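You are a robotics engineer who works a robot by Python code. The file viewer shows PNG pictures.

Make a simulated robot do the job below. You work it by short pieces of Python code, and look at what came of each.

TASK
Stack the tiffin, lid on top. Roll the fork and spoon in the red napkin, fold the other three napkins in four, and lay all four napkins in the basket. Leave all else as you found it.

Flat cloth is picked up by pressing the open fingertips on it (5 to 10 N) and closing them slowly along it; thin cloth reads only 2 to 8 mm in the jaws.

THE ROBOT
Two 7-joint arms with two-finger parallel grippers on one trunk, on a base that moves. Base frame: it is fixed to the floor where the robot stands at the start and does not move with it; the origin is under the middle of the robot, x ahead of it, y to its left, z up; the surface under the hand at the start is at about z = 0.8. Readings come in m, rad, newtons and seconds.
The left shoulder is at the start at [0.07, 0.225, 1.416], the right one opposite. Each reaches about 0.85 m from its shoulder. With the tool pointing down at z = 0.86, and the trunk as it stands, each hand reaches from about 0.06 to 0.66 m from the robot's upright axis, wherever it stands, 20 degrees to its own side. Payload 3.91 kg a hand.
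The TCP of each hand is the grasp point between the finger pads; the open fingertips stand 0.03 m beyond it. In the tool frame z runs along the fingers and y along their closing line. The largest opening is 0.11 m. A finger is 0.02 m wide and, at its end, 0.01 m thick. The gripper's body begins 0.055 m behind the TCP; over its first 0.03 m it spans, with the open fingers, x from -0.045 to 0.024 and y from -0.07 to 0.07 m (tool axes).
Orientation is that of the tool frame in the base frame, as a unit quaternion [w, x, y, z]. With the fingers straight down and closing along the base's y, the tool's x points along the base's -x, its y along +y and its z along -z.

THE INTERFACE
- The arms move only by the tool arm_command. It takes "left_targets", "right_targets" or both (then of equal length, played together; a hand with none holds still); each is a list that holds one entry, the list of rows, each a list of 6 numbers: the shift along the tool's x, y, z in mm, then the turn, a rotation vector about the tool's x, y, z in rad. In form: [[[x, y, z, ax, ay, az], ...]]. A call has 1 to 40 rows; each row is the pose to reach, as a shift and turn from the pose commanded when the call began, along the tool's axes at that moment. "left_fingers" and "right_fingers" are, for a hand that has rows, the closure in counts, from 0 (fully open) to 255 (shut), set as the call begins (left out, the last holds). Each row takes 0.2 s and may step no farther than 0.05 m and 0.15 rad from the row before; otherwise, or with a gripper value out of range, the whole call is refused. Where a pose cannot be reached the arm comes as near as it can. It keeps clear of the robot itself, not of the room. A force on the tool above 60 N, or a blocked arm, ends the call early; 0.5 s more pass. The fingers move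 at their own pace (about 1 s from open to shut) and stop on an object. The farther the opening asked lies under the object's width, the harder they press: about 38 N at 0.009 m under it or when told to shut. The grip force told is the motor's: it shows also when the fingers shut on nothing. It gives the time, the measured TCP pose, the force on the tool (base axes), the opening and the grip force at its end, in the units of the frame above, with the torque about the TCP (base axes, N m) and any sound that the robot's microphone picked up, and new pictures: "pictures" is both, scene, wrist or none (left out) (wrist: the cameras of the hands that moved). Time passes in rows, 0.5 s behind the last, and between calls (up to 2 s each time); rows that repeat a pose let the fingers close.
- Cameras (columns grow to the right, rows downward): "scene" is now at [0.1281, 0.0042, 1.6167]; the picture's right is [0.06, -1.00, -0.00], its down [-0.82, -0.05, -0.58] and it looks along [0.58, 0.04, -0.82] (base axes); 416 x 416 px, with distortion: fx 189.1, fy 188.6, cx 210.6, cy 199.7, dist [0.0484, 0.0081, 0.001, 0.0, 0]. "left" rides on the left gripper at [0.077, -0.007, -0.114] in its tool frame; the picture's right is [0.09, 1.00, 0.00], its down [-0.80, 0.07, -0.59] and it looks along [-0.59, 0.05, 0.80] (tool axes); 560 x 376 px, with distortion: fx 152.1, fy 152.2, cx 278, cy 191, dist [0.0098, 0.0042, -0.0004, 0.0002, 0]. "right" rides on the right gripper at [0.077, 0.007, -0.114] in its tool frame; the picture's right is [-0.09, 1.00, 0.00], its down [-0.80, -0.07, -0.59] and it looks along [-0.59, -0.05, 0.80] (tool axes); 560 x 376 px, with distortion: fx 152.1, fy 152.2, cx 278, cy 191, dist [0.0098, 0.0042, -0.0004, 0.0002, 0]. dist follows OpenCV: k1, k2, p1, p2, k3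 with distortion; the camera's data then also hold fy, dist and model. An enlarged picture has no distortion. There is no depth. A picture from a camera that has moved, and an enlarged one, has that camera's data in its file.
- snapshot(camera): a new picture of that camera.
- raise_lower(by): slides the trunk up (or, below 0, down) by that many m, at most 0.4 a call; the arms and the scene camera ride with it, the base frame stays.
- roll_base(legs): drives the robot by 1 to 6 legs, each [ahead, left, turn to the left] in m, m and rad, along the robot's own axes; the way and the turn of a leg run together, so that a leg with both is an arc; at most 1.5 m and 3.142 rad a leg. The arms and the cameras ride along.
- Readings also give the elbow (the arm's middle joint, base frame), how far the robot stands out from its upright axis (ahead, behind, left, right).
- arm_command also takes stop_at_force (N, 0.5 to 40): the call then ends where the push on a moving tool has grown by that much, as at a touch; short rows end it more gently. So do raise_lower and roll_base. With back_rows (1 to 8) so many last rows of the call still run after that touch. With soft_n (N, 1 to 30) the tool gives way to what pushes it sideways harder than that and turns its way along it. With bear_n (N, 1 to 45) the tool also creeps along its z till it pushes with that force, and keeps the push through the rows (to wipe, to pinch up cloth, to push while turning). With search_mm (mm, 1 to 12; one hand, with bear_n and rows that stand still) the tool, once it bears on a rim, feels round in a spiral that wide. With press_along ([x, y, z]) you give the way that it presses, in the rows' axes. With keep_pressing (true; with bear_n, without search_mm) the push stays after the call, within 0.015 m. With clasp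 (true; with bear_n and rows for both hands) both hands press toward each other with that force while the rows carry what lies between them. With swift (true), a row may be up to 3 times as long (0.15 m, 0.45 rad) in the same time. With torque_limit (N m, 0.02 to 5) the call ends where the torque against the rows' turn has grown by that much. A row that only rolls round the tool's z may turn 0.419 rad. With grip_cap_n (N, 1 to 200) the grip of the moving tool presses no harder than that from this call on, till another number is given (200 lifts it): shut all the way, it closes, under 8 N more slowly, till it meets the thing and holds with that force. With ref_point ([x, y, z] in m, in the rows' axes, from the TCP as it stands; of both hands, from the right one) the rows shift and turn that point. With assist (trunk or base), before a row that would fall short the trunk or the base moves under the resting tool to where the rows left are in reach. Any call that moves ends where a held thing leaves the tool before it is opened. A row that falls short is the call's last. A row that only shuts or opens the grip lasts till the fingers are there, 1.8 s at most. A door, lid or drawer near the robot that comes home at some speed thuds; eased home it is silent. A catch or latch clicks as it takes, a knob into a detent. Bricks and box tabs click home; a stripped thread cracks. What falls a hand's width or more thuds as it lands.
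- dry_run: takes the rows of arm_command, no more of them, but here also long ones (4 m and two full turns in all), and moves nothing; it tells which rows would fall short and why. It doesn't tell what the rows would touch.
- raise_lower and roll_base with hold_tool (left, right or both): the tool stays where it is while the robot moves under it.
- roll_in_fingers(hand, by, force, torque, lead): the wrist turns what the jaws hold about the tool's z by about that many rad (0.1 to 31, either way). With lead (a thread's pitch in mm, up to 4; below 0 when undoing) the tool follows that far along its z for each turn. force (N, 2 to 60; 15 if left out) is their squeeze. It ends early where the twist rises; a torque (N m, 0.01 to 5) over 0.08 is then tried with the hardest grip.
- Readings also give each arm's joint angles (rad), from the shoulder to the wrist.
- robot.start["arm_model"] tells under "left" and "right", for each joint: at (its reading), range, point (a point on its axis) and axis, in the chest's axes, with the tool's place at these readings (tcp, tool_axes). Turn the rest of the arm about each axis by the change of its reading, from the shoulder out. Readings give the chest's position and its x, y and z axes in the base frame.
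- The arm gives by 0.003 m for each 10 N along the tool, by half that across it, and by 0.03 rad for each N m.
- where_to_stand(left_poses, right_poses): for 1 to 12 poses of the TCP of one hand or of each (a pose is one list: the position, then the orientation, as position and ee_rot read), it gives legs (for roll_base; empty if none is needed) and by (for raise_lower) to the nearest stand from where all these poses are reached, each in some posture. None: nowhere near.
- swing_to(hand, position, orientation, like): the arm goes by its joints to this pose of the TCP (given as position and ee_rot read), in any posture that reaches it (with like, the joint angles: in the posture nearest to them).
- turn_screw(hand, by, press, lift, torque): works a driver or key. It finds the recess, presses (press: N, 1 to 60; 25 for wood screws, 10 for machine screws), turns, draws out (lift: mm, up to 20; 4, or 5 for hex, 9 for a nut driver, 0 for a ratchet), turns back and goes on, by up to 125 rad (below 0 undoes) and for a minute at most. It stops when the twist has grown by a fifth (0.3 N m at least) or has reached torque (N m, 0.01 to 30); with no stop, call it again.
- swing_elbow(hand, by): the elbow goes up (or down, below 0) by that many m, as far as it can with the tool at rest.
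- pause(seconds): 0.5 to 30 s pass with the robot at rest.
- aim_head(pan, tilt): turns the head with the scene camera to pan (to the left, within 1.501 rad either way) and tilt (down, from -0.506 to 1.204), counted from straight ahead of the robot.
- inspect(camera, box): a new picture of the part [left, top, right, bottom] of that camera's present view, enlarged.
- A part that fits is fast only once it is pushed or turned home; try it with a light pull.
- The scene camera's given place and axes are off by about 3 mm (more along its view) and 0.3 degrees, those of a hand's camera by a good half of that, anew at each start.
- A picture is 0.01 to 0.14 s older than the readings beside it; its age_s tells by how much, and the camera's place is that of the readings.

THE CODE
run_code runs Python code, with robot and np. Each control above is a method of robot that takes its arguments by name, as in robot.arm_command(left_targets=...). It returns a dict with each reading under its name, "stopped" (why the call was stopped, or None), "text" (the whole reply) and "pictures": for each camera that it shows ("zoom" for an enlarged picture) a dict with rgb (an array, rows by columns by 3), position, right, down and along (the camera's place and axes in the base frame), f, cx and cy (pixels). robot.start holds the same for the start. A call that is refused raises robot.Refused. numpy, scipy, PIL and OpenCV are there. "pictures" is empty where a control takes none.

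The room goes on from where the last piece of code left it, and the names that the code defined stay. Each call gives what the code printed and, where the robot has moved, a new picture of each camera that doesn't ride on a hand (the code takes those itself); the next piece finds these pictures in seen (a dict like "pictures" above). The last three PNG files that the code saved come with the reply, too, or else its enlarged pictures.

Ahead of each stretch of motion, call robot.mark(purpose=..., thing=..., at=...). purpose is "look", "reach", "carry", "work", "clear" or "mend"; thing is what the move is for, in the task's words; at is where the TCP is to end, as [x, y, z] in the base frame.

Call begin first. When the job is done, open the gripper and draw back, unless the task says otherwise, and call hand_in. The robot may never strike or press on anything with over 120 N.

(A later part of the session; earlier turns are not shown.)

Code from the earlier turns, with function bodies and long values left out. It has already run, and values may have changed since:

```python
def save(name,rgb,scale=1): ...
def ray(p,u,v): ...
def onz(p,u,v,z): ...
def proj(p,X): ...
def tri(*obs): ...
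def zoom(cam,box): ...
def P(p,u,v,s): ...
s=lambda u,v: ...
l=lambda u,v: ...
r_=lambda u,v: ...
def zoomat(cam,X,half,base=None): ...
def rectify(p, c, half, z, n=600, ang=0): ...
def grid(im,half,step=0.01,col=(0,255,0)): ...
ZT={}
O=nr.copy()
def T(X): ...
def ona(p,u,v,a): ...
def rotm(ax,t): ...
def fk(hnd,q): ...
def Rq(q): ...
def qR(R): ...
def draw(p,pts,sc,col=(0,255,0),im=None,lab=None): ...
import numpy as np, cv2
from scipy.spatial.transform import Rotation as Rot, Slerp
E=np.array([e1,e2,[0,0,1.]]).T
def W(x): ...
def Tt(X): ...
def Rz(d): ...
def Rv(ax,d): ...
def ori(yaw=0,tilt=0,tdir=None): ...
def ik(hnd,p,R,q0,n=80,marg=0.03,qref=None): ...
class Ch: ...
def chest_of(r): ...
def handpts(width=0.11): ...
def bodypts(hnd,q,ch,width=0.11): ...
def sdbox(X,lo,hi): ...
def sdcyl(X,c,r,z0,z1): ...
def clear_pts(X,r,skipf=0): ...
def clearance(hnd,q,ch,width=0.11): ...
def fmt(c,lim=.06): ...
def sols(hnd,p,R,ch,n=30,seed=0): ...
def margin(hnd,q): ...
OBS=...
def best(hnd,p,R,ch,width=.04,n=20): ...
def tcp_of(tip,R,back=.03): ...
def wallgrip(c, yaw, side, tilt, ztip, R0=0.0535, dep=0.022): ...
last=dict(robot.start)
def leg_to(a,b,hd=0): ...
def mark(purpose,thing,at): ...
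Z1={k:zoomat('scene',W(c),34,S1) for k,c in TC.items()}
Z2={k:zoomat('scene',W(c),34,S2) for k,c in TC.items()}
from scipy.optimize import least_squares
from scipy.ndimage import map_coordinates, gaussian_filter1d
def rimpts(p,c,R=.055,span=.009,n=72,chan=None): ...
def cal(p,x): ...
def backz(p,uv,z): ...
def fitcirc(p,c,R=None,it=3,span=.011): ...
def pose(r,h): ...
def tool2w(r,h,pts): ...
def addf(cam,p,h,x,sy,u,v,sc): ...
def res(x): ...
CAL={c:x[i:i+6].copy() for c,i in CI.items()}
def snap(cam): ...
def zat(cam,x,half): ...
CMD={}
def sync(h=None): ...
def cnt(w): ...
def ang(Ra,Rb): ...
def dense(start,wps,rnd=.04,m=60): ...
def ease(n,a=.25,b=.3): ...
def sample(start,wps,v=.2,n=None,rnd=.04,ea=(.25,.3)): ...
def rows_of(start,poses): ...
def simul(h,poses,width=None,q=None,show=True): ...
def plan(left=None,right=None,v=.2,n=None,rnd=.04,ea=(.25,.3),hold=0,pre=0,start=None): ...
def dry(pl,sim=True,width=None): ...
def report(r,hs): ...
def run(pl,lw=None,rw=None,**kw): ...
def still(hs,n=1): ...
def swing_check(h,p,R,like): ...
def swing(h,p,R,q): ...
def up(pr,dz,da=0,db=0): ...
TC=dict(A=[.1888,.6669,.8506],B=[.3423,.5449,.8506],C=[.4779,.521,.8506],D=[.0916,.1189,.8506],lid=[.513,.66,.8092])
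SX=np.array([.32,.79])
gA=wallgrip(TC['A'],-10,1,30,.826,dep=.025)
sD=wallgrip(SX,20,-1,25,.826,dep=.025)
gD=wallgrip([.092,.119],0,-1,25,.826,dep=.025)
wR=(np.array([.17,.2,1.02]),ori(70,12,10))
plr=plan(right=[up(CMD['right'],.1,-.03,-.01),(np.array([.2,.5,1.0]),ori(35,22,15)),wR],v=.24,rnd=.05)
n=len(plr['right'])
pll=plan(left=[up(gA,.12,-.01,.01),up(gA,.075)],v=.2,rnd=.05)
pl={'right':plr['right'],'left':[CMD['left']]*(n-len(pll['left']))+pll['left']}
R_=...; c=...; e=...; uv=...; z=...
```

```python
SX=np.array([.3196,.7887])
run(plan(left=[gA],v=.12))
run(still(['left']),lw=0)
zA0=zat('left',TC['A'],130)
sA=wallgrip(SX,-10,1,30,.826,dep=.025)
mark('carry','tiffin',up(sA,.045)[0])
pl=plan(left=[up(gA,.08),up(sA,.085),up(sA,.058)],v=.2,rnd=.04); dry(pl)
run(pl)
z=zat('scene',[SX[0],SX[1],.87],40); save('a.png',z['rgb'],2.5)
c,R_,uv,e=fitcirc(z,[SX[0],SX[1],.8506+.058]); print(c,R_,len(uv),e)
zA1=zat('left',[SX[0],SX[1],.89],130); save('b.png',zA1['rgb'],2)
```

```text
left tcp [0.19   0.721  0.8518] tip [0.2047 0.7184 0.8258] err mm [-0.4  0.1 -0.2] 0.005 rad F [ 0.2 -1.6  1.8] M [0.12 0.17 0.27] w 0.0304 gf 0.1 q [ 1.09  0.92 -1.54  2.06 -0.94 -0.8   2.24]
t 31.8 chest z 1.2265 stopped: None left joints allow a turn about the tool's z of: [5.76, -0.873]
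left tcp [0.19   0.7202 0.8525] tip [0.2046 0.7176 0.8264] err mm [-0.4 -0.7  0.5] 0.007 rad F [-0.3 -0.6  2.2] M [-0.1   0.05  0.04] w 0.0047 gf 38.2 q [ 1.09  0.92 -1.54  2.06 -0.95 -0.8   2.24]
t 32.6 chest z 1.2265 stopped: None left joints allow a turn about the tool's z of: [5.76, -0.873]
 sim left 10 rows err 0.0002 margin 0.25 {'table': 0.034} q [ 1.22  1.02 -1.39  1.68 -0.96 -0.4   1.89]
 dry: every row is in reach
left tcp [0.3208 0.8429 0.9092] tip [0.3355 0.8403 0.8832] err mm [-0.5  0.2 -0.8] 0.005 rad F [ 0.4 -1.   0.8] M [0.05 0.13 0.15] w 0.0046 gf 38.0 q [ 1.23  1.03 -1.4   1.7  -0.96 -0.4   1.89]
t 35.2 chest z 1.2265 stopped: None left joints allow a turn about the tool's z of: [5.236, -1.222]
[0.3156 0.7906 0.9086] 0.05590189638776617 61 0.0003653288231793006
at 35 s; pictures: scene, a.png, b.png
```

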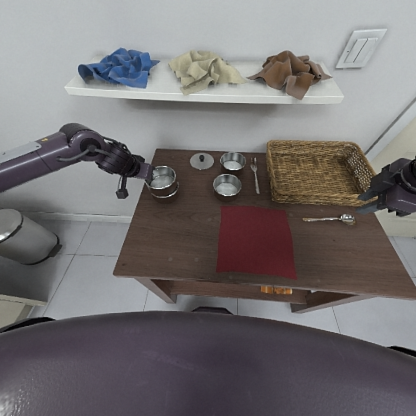

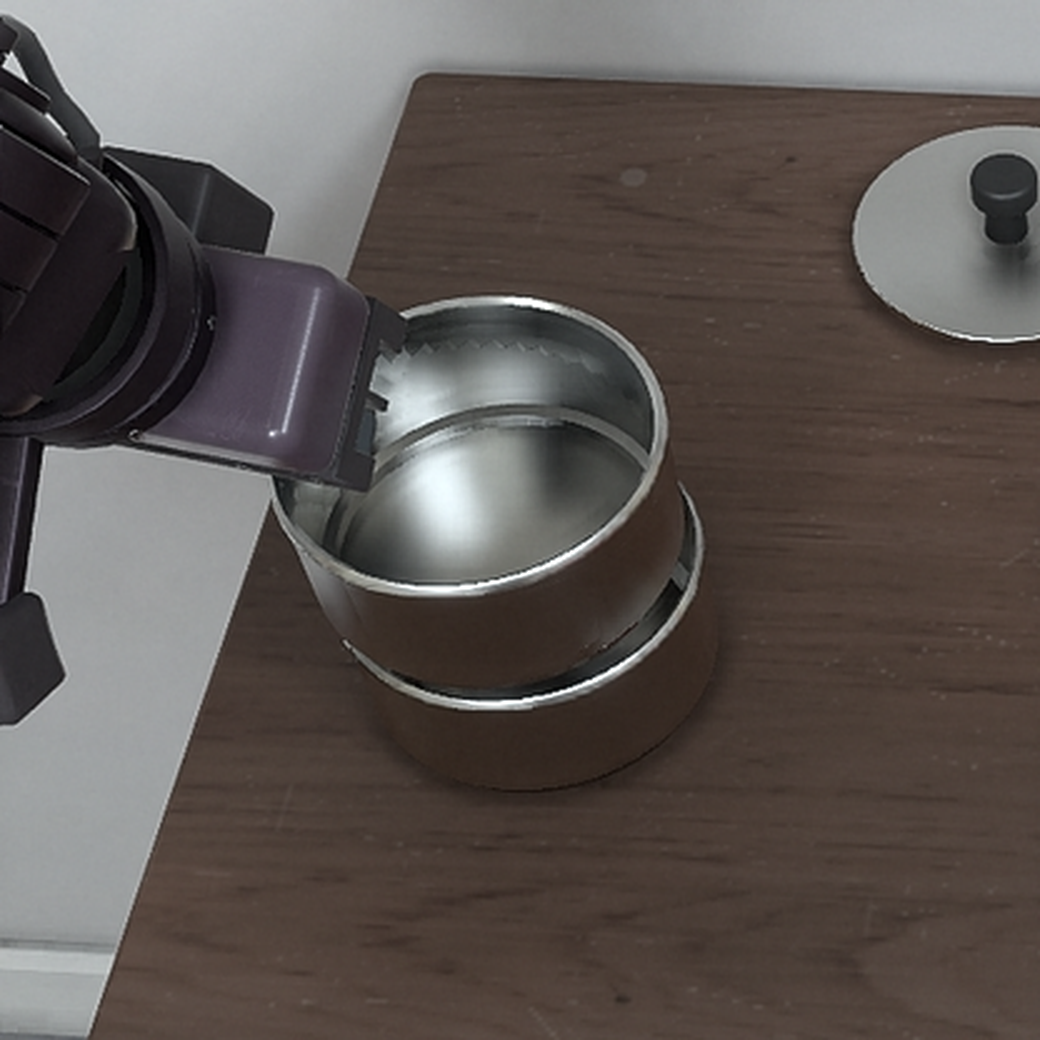

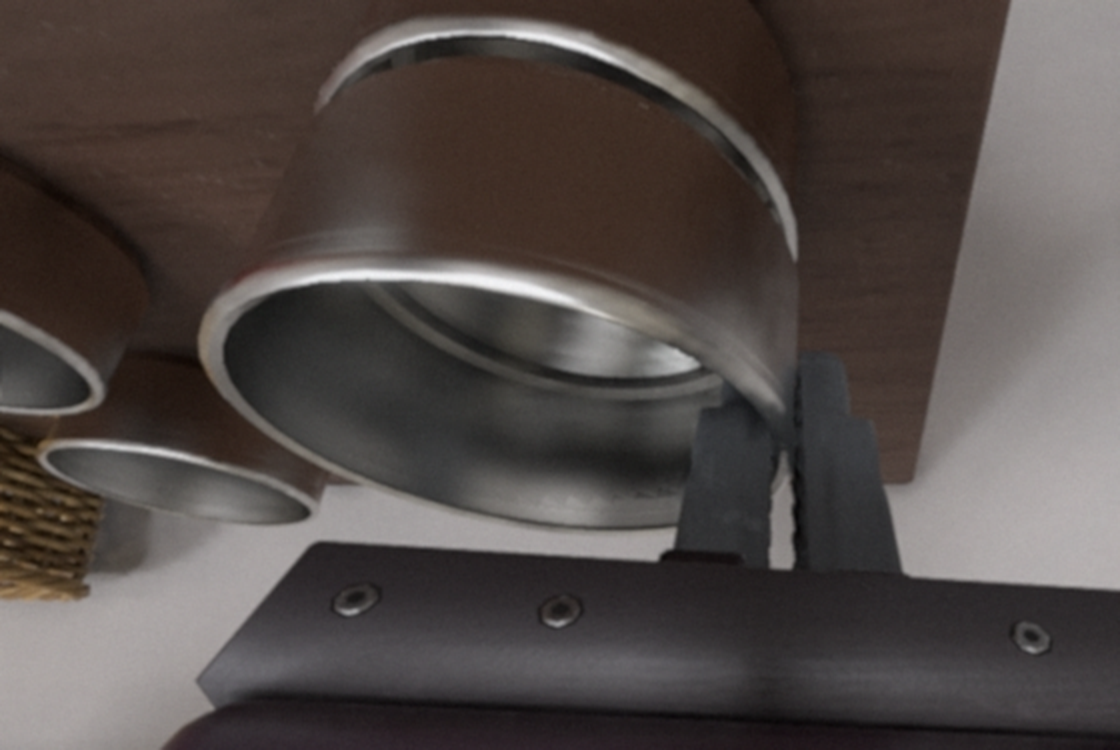

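```python
src3=r'''
def circ3(x,R=.055,n=360):
    th=np.linspace(0,2*np.pi,n,endpoint=False); M=Rot.from_rotvec([x[3],x[4],0]).as_matrix()
    return np.stack([R*np.cos(th),R*np.sin(th),0*th],1)@M.T+x[:3]
def ridge(p,x,R,span):
    # middle of the bright rim bead, searched across the projected circle
    g=gaussian_filter(p['rgb'].astype(float)[...,2],.8); X=circ3(x,R,120); uv=proj(p,X@E.T+O); t=np.roll(uv,-1,0)-np.roll(uv,1,0)
    nrm=np.stack([t[:,1],-t[:,0]],1); nrm/=np.linalg.norm(nrm,axis=1)[:,None]; cen=uv.mean(0)
    if ((uv-cen)*nrm).sum()<0: nrm=-nrm
    out=[]
    for q,m,Xi in zip(uv,nrm,X):
        px=p['f']/((W(Xi)-p['position'])@p['along']); s=np.arange(-span,span,.0001)*px; P=q+s[:,None]*m
        if P.min()<1 or P[:,0].max()>g.shape[1]-2 or P[:,1].max()>g.shape[0]-2: continue
        v=np.minimum(map_coordinates(g,[P[:,1],P[:,0]],order=1),140); d=-gaussian_filter1d(v,3,order=1)
        good=np.where((d[1:-1]>d[:-2])&(d[1:-1]>=d[2:])&(d[1:-1]>max(.5*d.max(),1.5)))[0]
        if len(good): out.append(P[good[-1]+1])
    return np.array(out)
def raydist(p,uv,X):
    d=((uv[:,:1]-p['cx'])/p['f'])*p['right']+((uv[:,1:]-p['cy'])/p['f'])*p['down']+p['along']; d/=np.linalg.norm(d,axis=1)[:,None]; d=d@E
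    o=Tt(p['position']); V=X-o; Vn=V/np.linalg.norm(V,axis=1)[:,None]; j=(d@Vn.T).argmax(1)
    t=X[(j+1)%len(X)]-X[j-1]; n=np.cross(t,d); n/=np.linalg.norm(n,axis=1)[:,None]
    s=np.sign(((X[j]-X.mean(0))*n).sum(1)); return -(V[j]*n).sum(1)*s
def fit3(ps,x0,R=.0535,bead=.0015,flat=False,spans=(.008,.004,.003),zfix=False):
    x=np.r_[x0,0,0][:5].astype(float); z0=x[2]
    for sp in spans:
        U=[ridge(p,x,R,sp) for p in ps]
        f=lambda y:np.concatenate([(raydist(p,u,circ3(y,R))-bead)/.0004 for p,u in zip(ps,U)]+[y[3:5]/(.001 if flat else .1),[(y[2]-z0)/(.00005 if zfix else .02)]])
        s=least_squares(f,x,loss='cauchy',x_scale=[.001,.001,.001,.01,.01]); x=s.x
    return x,[len(u) for u in U],round(float(np.median(np.abs(s.fun))*.4),3),U
def showfit(p,x,sc=2,R=.0535,U=None):
    im=draw(p,circ3(x,R,60)@E.T+O,sc)
    if U is not None:
        for u,v in U: cv2.circle(im,(int((u+.5)*sc),int((v+.5)*sc)),2,(255,0,0),-1)
    return im
'''
from scipy.ndimage import gaussian_filter
exec(src3)
zs=z
x,n,e,U=fit3([zs,zA1],[.317,.79,.907]);print('held',x,n,e)
save('a.png',showfit(zs,x,2,U=U[0]));save('b.png',showfit(zA1,x,2,U=U[1]))
x2,n,e,U=fit3([zs,zA1],[.3196,.7887,.851],flat=True,spans=(.003,.002));print('lower',x2,n,e)
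x3,n,e,U=fit3([cal(Z2['A'],CAL['scene']),zA0],TC['A']);print('at grasp',x3,n,e)
x3,n,e,U=fit3([cal(Z2['A'],CAL['scene']),cal(ZT['A'],CAL['scene']),cal(Z1['A'],CAL['scene'])],TC['A']);print('before',x3,n,e)
```

```text
held [ 0.3163  0.7904  0.9077 -0.0072 -0.0132] [95, 83] 0.267
lower [0.3198 0.7886 0.8512 0.0003 0.0004] [65, 49] 0.153
at grasp [ 0.1886  0.667   0.8507 -0.0182 -0.0178] [120, 85] 0.239
before [ 0.1888  0.6669  0.8506  0.004  -0.0042] [120, 120, 120] 0.199
at 35 s; pictures: a.png, b.png
```

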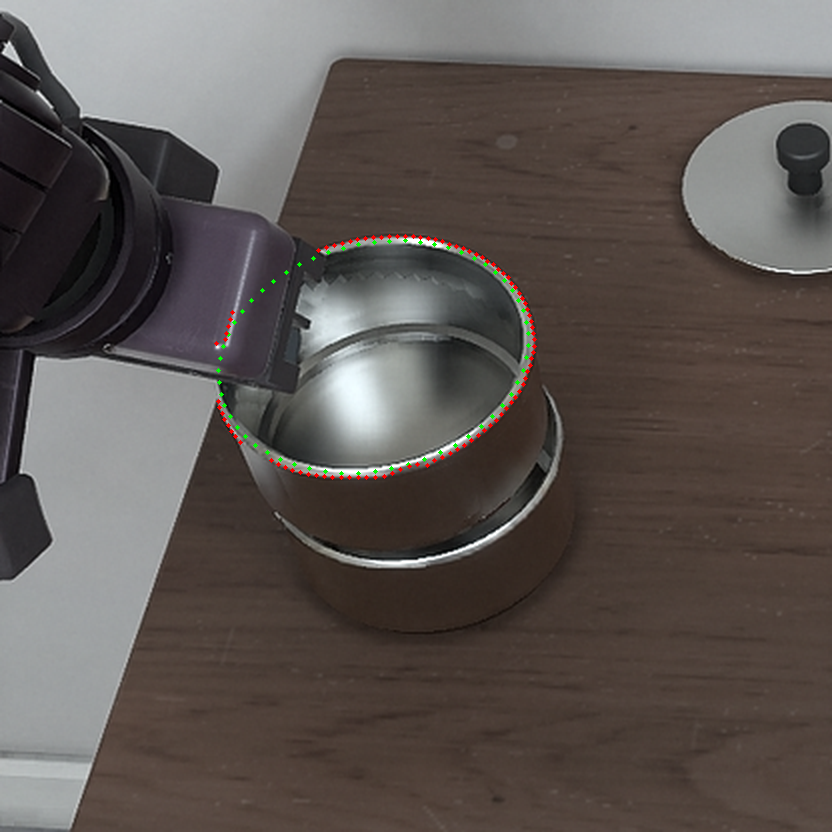

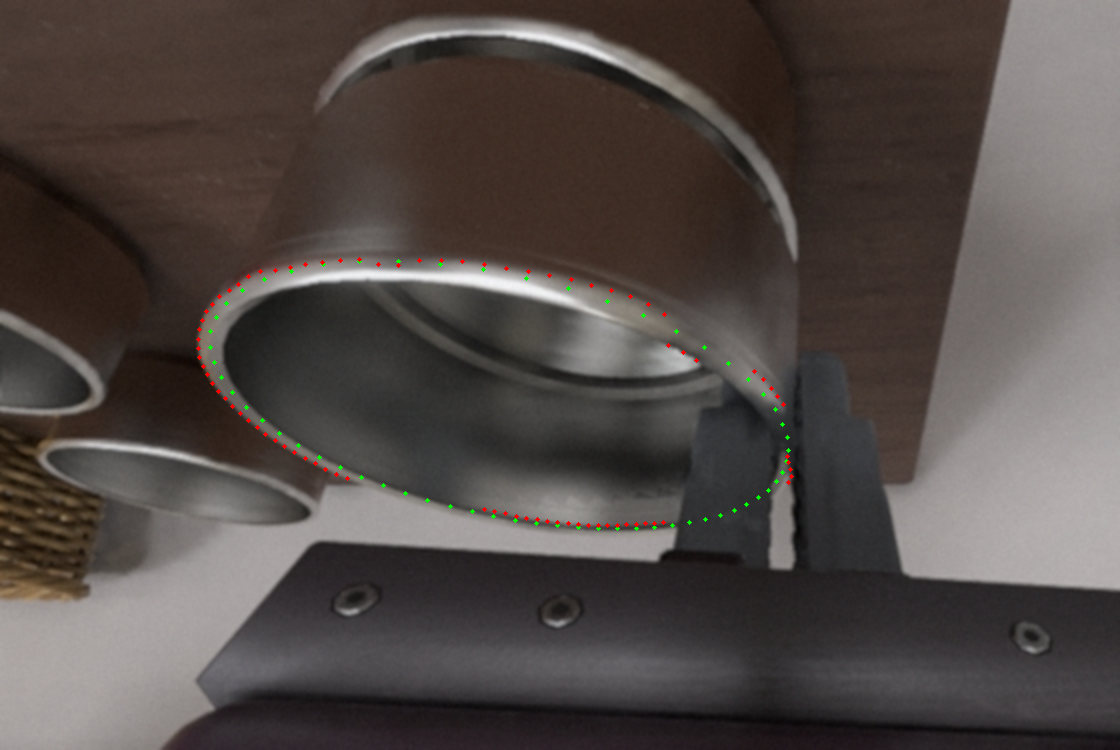

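```python
cA=up(sA,0,.003,-.0016)
run(plan(left=[up(cA,.053),up(cA,.036)],n=7,ea=(0,0),rnd=.002),stop_at_force=6)
z=zat('scene',[SX[0],SX[1],.87],34); zl=zat('left',[SX[0],SX[1],.88],130)
x,n,e,U=fit3([z,zl],[.3196,.7887,pose(last,'left')[0][2]-.0015]);print('held',x,n,e)
save('a.png',z['rgb'],2.5);save('b.png',zl['rgb'],2)
```

```text
left tcp [0.3246 0.8413 0.8975] tip [0.3391 0.8386 0.8714] err mm [0.3 0.2 9.5] 0.009 rad F [-1.8 -1.7 -0.5] M [ 0.14 -0.2   0.28] w 0.0047 gf 37.7 q [ 1.21  1.01 -1.4   1.67 -0.94 -0.4   1.87]
t 37.0 chest z 1.2264 stopped: stopped in row 7 (left hand): the force on the tool changed by as much as was asked; the commanded pose now lies on the row's line, as far along as the tool got left joints allow a turn about the tool's z of: [5.236, -1.222] stopped in row 7 (left hand): the force on the tool changed by as much as was asked; the commanded pose now lies on the row's line, as far along as the tool got
  (synced left )
held [ 0.3198  0.7889  0.8964 -0.014  -0.0045] [99, 94] 0.207
at 37 s; pictures: scene, a.png, b.png
```

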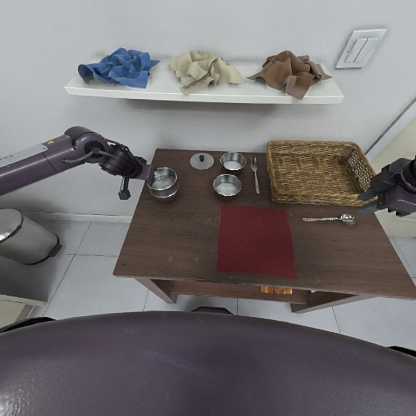

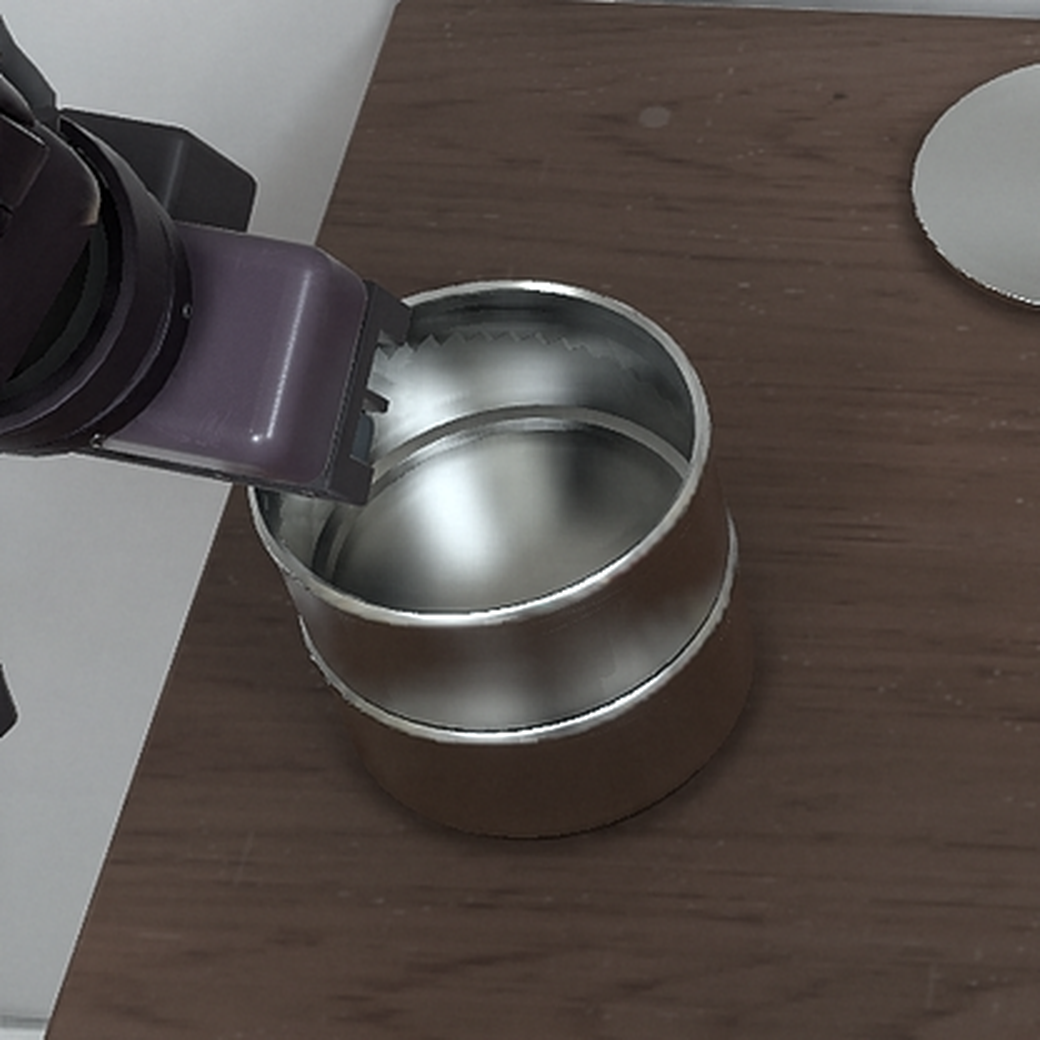

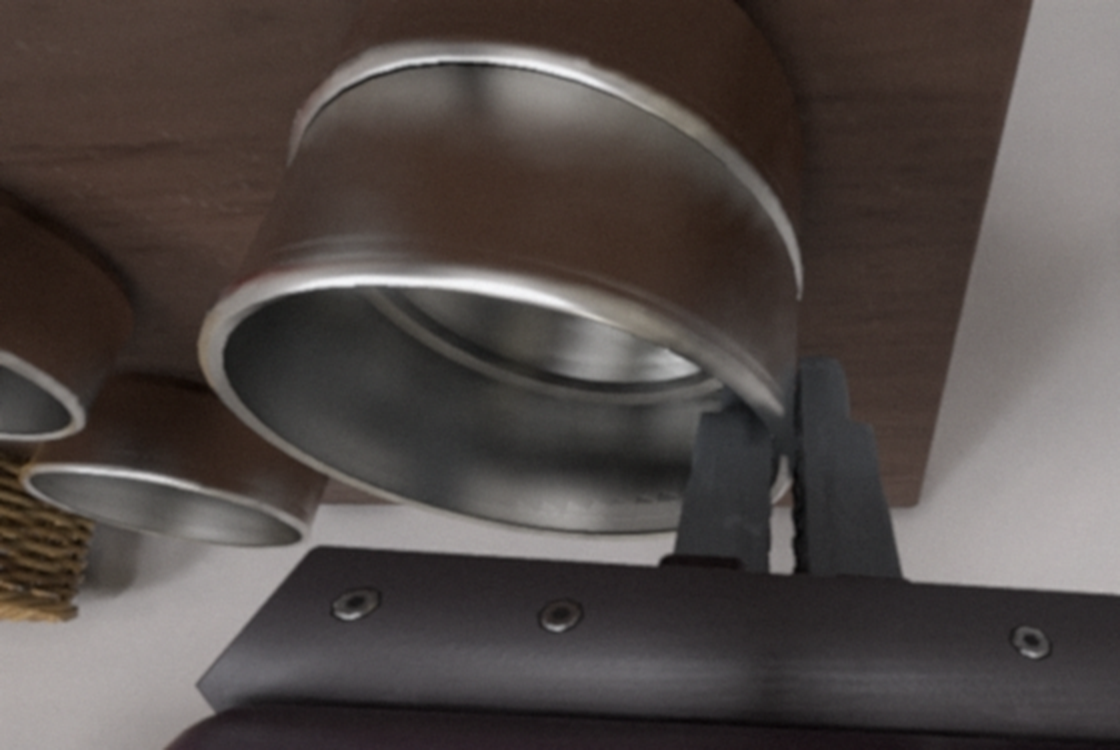

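```python
mark('clear','tiffin',up(CMD['left'],.06)[0])
run(still(['left']),lw=.03)
OBS['stack']=('c',SX,.056,.8,.898)
gB=wallgrip(TC['B'],-10,1,30,.826,dep=.025)
mark('reach','tiffin',gB[0])
pl=plan(left=[up(CMD['left'],.07,-.005),up(gB,.11,-.01),gB],v=.22,rnd=.04); t=dry(pl)
assert 'every' in t
run(pl)
z=zat('scene',[SX[0],SX[1],.87],34);x,n,e,U=fit3([z],[.3196,.7887,.896],zfix=True);print('top',x,n,e)
save('a.png',z['rgb'],2.5); save('b.png',snap('left')['rgb'],2)
```

```text
left tcp [0.3234 0.8409 0.897 ] tip [0.3382 0.8382 0.871 ] err mm [-1.1 -0.4 -0.5] 0.008 rad F [-0.3 -1.6  0.7] M [ 0.02 -0.01  0.2 ] w 0.0307 gf 0.1 q [ 1.21  1.02 -1.41  1.68 -0.93 -0.4   1.87]
t 38.0 chest z 1.2265 stopped: None left joints allow a turn about the tool's z of: [5.236, -1.222]
 sim left 13 rows err 0.0002 margin 0.19 {'table': 0.02, 'stack': -0.017} q [ 1.24  0.32 -1.54  1.3  -0.95 -0.62  2.15]
 dry: every row is in reach
left tcp [0.3442 0.5989 0.8514] tip [0.3592 0.5962 0.8255] err mm [ 0.3 -0.1 -0.6] 0.009 rad F [-0.1 -2.9 -0.6] M [ 0.31 -0.02  0.38] w 0.0307 gf 0.0 q [ 1.24  0.34 -1.55  1.33 -0.95 -0.63  2.16]
t 41.1 chest z 1.227 stopped: None left joints allow a turn about the tool's z of: [5.934, -2.967]
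top [ 0.3187  0.7885  0.896  -0.0079  0.0207] [69] 0.152
at 41 s; pictures: scene, a.png, b.png
```

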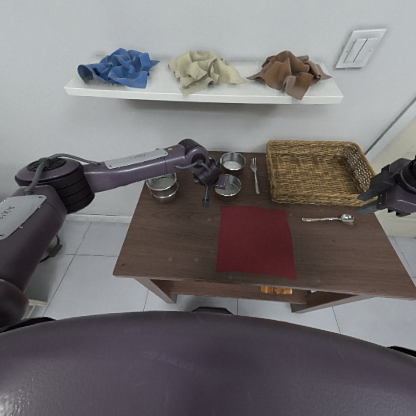

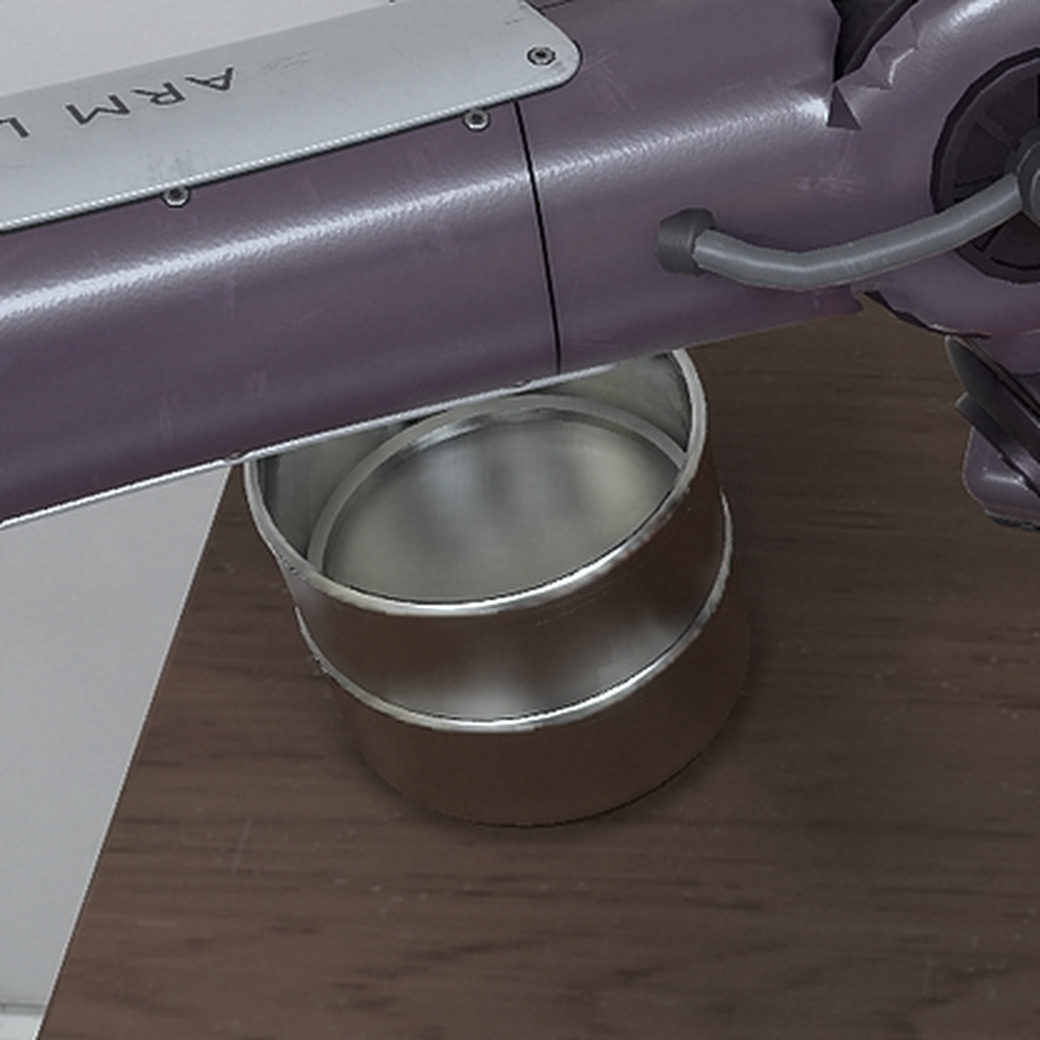

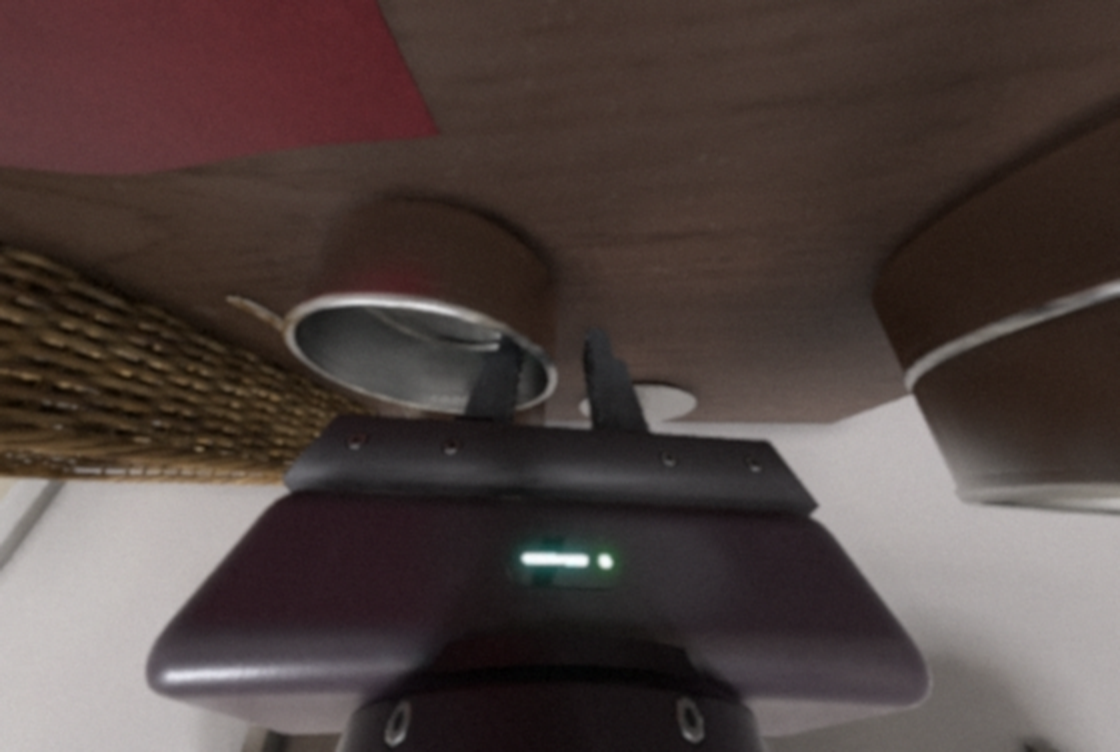

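```python
run(still(['left']),lw=0)
PIT=.0455
cA=up(sA,0,.0025,-.0014)
mark('carry','tiffin',up(cA,2*PIT)[0])
pl=plan(left=[up(gB,.125,-.02),up(cA,PIT+.08),up(cA,PIT+.058)],v=.22,rnd=.04); t=dry(pl); assert 'every' in t
run(pl)
def meas(zlow):
    z=zat('scene',[SX[0],SX[1],zlow+.03],36); zl=zat('left',[SX[0],SX[1],zlow+.035],130)
    x,n,e,U=fit3([z,zl],[SX[0],SX[1],pose(last,'left')[0][2]-.0015]);print('held',x,n,e,'foot',x[:2]+.05*np.array([-x[4],x[3]]))
    x2,n,e,U2=fit3([z,zl],[SX[0],SX[1],zlow],flat=True,spans=(.003,.002));print('lower',x2,n,e)
    save('a.png',showfit(z,x,2));save('b.png',showfit(zl,x,1.5)); return x,x2
x,x2=meas(.8962)
```

```text
left tcp [0.3437 0.5983 0.8516] tip [0.3587 0.5957 0.8257] err mm [-0.2 -0.6 -0.4] 0.007 rad F [-0.1 -2.5  0.3] M [0.22 0.19 0.23] w 0.005 gf 37.9 q [ 1.24  0.33 -1.55  1.33 -0.96 -0.63  2.16]
t 42.0 chest z 1.227 stopped: None left joints allow a turn about the tool's z of: [5.934, -2.967]
 sim left 12 rows err 0.0002 margin 0.14 {'table': 0.035, 'stack': 0.026} q [ 1.28  1.02 -1.32  1.71 -1.1  -0.37  1.94]
 dry: every row is in reach
left tcp [0.3224 0.841  0.9555] tip [0.3373 0.8385 0.9296] err mm [-1.4 -0.4  0. ] 0.007 rad F [-0.8 -2.1  0. ] M [ 0.2  -0.05  0.37] w 0.0048 gf 37.7 q [ 1.32  1.04 -1.38  1.74 -1.08 -0.37  1.97]
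t 44.9 chest z 1.2269 stopped: None left joints allow a turn about the tool's z of: [5.236, -1.047]
held [ 0.3192  0.7884  0.9545 -0.0042 -0.0041] [83, 65] 0.322 foot [0.3194 0.7882]
lower [0.32   0.789  0.896  0.     0.0001] [58, 54] 0.168
at 45 s; pictures: scene, a.png, b.png
```

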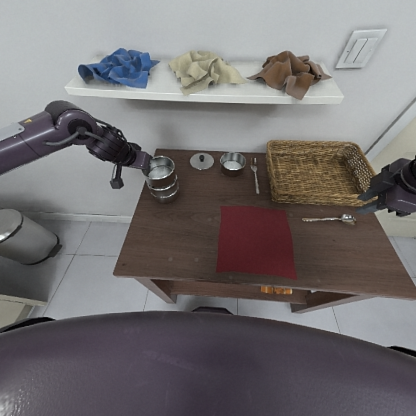

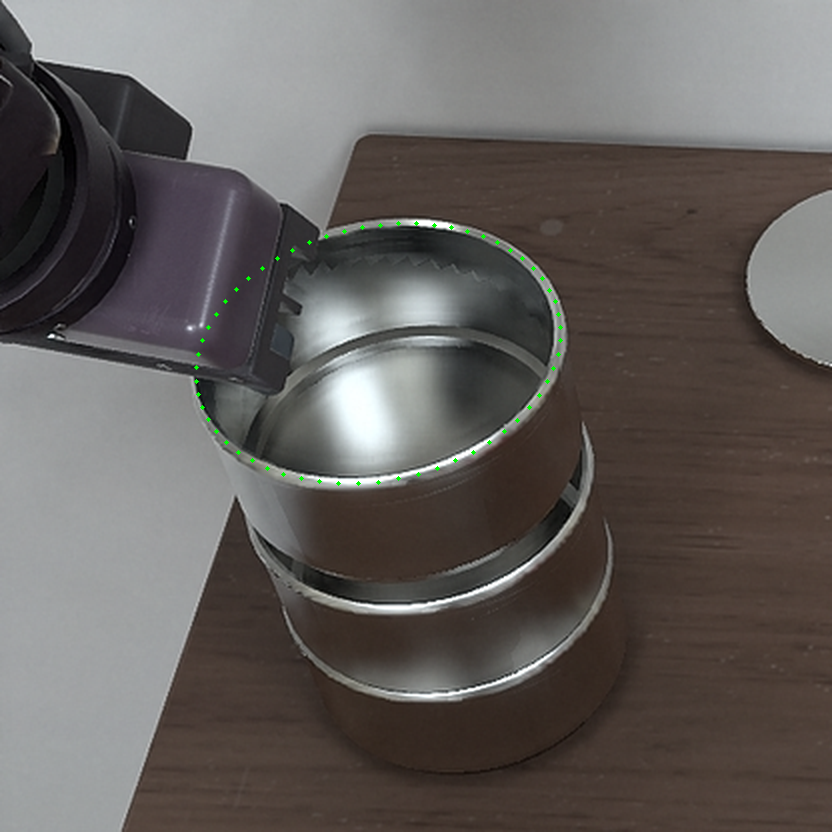

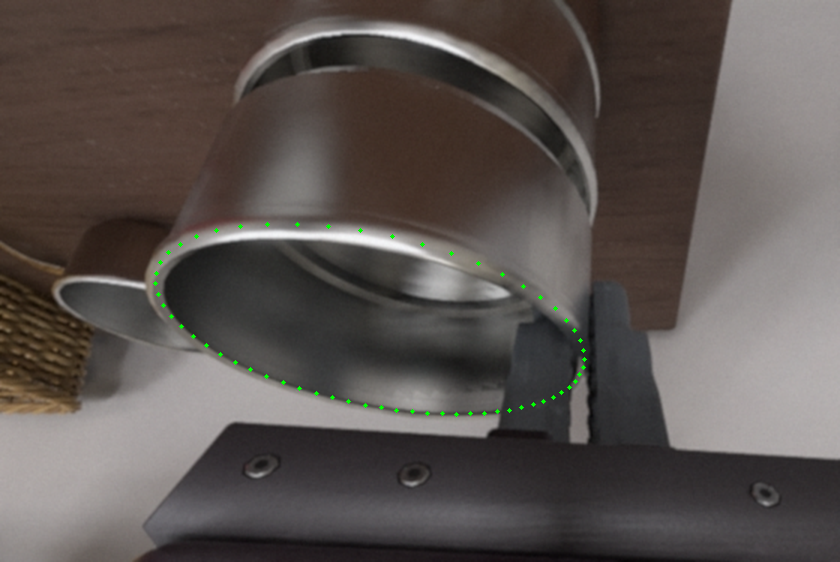

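```python
run(plan(left=[up(cA,PIT+.04,0,.0004)],n=5,ea=(0,0)),stop_at_force=6)
x,x2=meas(.8962)
OBS['stack']=('c',SX,.056,.8,.944)
gC=wallgrip(TC['C'],-8,1,35,.826,dep=.025)
def back(pr,d): return (pr[0]-pr[1][:,2]*d,pr[1])
plC=plan(left=[up(CMD['left'],.065,-.01),(np.array([.30,.63,.985]),gC[1]),back(gC,.06),gC],v=.22,rnd=.04)
simul('left',plC['left'][3:],.03); dry(plC,sim=False)
```

```text
left tcp [0.3229 0.8409 0.9417] tip [0.3378 0.8385 0.9158] err mm [-0.8 -0.8  4.2] 0.008 rad F [-1.3 -1.7 -0.7] M [ 0.21 -0.22  0.22] w 0.0048 gf 38.0 q [ 1.29  1.04 -1.38  1.73 -1.05 -0.38  1.95]
t 46.7 chest z 1.2268 stopped: stopped in row 5 (left hand): the force on the tool changed by as much as was asked; the commanded pose now lies on the row's line, as far along as the tool got left joints allow a turn about the tool's z of: [5.236, -1.047] stopped in row 5 (left hand): the force on the tool changed by as much as was asked; the commanded pose now lies on the row's line, as far along as the tool got
  (synced left )
held [ 0.3199  0.7881  0.9412 -0.004  -0.0008] [84, 67] 0.267 foot [0.32   0.7879]
lower [ 0.3196  0.7893  0.8937 -0.0002  0.0617] [83, 63] 0.278
 sim left 12 rows err 0.0002 margin 0.15 {'table': 0.019, 'shelf': 0.023, 'stack': 0.02} q [ 1.28 -0.19 -1.57  0.28 -0.7  -0.29  1.76]
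 dry: every row is in reach
at 47 s; pictures: scene, a.png, b.png
```

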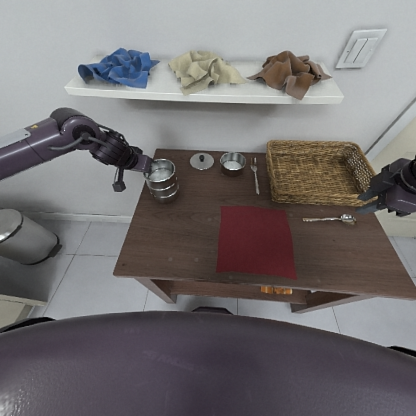

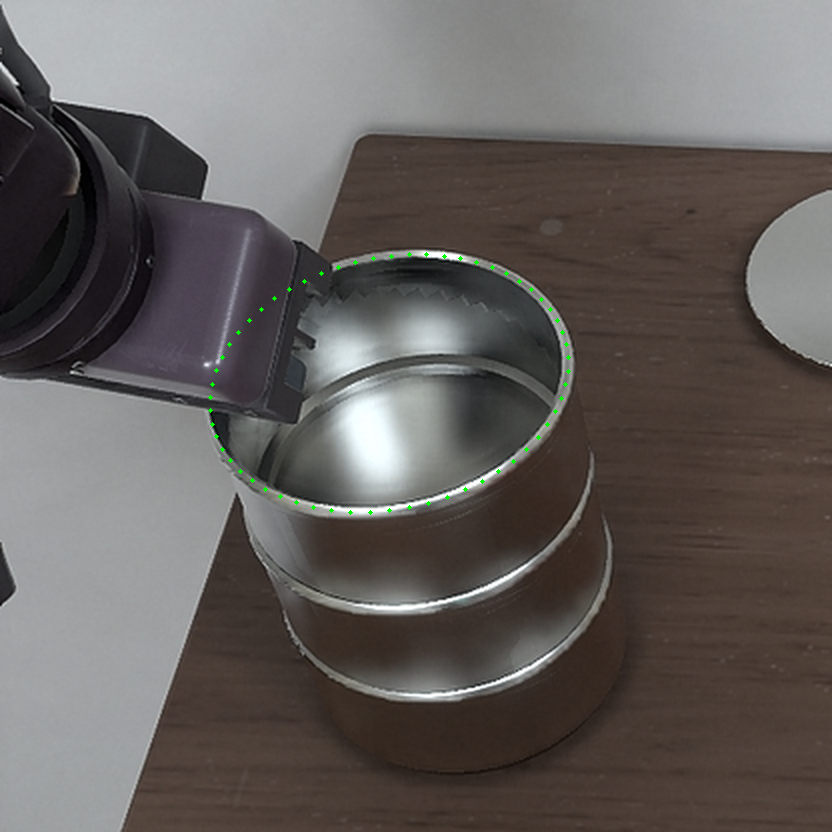

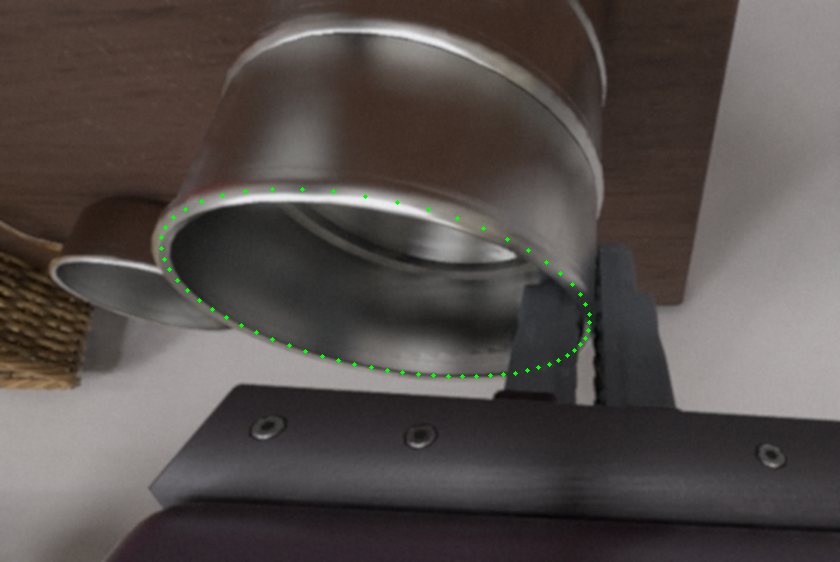

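```python
gC=wallgrip(TC['C'],-8,1,40,.827,dep=.024)
def planC(): return plan(left=[up(CMD['left'],.07,-.015),(np.array([.29,.63,.99]),gC[1]),back(gC,.07),gC],v=.22,rnd=.04)
plC=planC(); q,em,w=simul('left',plC['left'][3:],.03); t=dry(plC,sim=False)
assert 'every' in t and w['shelf']>.03 and w['stack']>.015
mark('clear','tiffin',up(CMD['left'],.07)[0])
run(still(['left']),lw=.03)
mark('reach','tiffin',gC[0])
run(planC())
save('b.png',snap('left')['rgb'],2)
```

```text
sim left 13 rows err 0.0002 margin 0.20 {'table': 0.019, 'shelf': 0.047, 'stack': 0.025} q [ 1.26 -0.05 -1.61  0.55 -0.61 -0.39  1.83]
 dry: every row is in reach
left tcp [0.3229 0.841  0.9415] tip [0.3378 0.8386 0.9156] err mm [-0.   0.1 -0.2] 0.002 rad F [-1.8 -1.5 -1. ] M [ 0.1  -0.3   0.26] w 0.0298 gf 0.1 q [ 1.29  1.03 -1.38  1.73 -1.05 -0.38  1.95]
t 47.4 chest z 1.2269 stopped: None left joints allow a turn about the tool's z of: [5.236, -1.047]
left tcp [0.4758 0.574  0.8504] tip [0.4949 0.5712 0.8274] err mm [-0.4 -1.2  0.4] 0.006 rad F [-1.  -0.2  0.9] M [-0.09 -0.13 -0.01] w 0.0298 gf 0.1 q [ 1.26 -0.   -1.61  0.63 -0.62 -0.42  1.86]
t 51.4 chest z 1.2261 stopped: None left joints allow a turn about the tool's z of: [5.585, -2.793]
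at 51 s; pictures: scene, b.png
```

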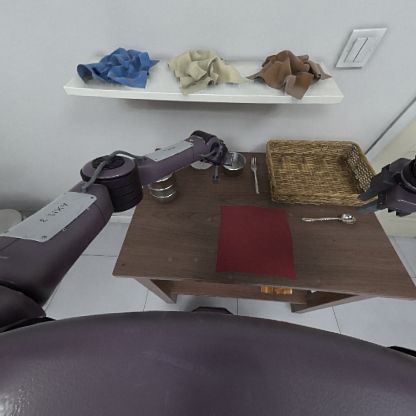

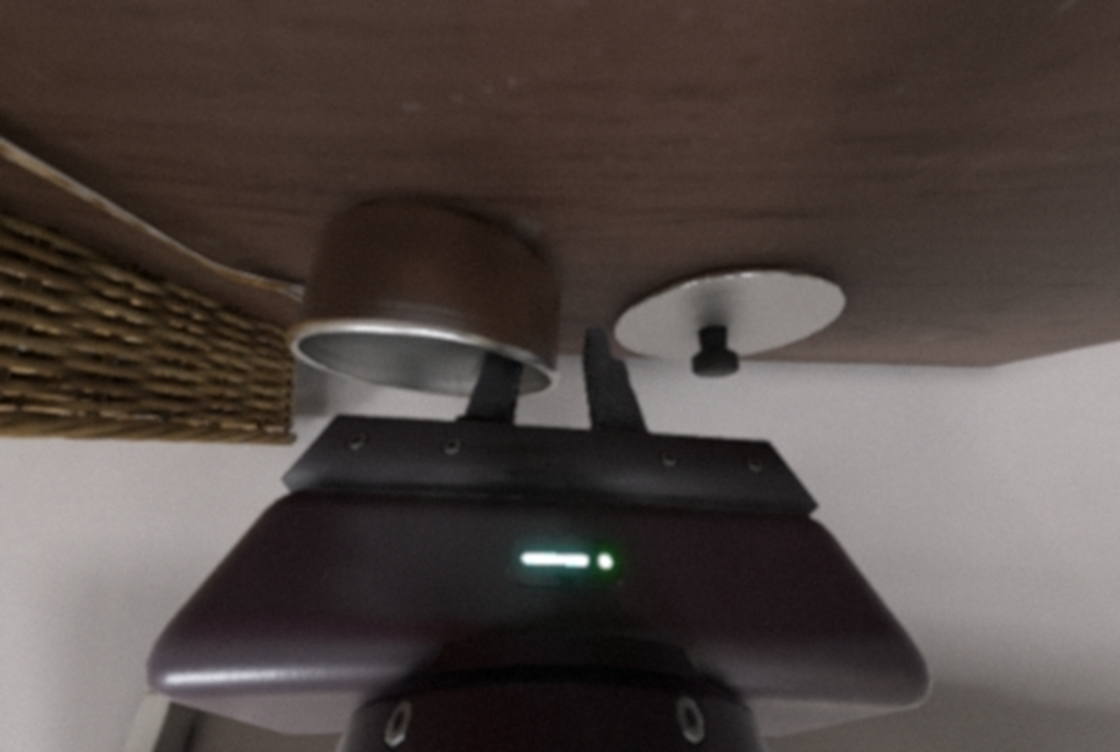

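```python
zlid=zat('left',[.513,.66,.82],70); zfk=zat('left',[.42,.41,.81],110)
run(still(['left']),lw=0)
sC=up(wallgrip(SX,-8,1,40,.827,dep=.024),0,.002,-.001); PIT=.045
mark('carry','tiffin',up(sC,3*PIT)[0])
pl=plan(left=[up(gC,.025,-.015),up(gC,.09,-.12),(np.array([.30,.66,1.025]),gC[1]),up(sC,2*PIT+.078),up(sC,2*PIT+.058)],v=.2,rnd=.04); t=dry(pl); assert 'every' in t
cs=np.array([p-gC[0]+np.array([TC['C'][0],TC['C'][1],.801]) for p,R in pl['left']]); print(np.c_[cs,np.linalg.norm(cs[:,:2]-SX,axis=1)])
assert all(c[2]>.948 or np.linalg.norm(c[:2]-SX)>.125 for c in cs)
run(pl)
x,x2=meas(.9412)
save('c.png',zlid['rgb'],2)
```

```text
left tcp [0.4754 0.5744 0.8512] tip [0.4943 0.5717 0.8281] err mm [-0.9 -0.8  1.2] 0.006 rad F [-1.2 -1.   2.2] M [-0.04 -0.15  0.07] w 0.006 gf 37.7 q [ 1.26 -0.   -1.61  0.63 -0.62 -0.42  1.86]
t 52.4 chest z 1.2261 stopped: None left joints allow a turn about the tool's z of: [5.585, -2.793]
 sim left 16 rows err 0.0002 margin 0.14 {'table': 0.031, 'shelf': 0.047, 'stack': 0.024} q [ 1.26  1.14 -1.27  1.88 -0.99 -0.46  1.97]
 dry: every row is in reach
[[0.471  0.521  0.8126 0.3075]
 [0.458  0.521  0.8282 0.3014]
 [0.4346 0.521  0.8435 0.2913]
 [0.4044 0.521  0.8622 0.2808]
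 [0.3727 0.5234 0.8833 0.2705]
 [0.3485 0.5372 0.9064 0.2531]
 [0.3312 0.5612 0.9314 0.2278]
 [0.3149 0.5865 0.9561 0.2023]
 [0.3059 0.6166 0.9715 0.1726]
 [0.3069 0.6534 0.9742 0.1359]
 [0.3112 0.6923 0.9727 0.0967]
 [0.3152 0.729  0.9713 0.0598]
 [0.3185 0.759  0.9701 0.0297]
 [0.3209 0.7816 0.9687 0.0072]
 [0.3216 0.7877 0.9584 0.0022]
 [0.3216 0.7877 0.949  0.0022]]
left tcp [0.3203 0.8415 0.998 ] tip [0.3394 0.8387 0.975 ] err mm [ 0.4 -0.4  0. ] 0.005 rad F [-1.7 -1.1 -2.7] M [ 0.01 -0.24  0.2 ] w 0.0059 gf 37.9 q [ 1.29  1.15 -1.3   1.9  -0.99 -0.45  1.98]
t 56.7 chest z 1.2271 stopped: None left joints allow a turn about the tool's z of: [5.061, -1.047]
held [ 0.3201  0.7893  0.9966 -0.0028  0.0078] [56, 50] 0.214 foot [0.3197 0.7892]
lower [ 0.3211  0.7889  0.9402 -0.0001  0.0002] [53, 40] 0.145
at 57 s; pictures: scene, a.png, b.png, c.png
```

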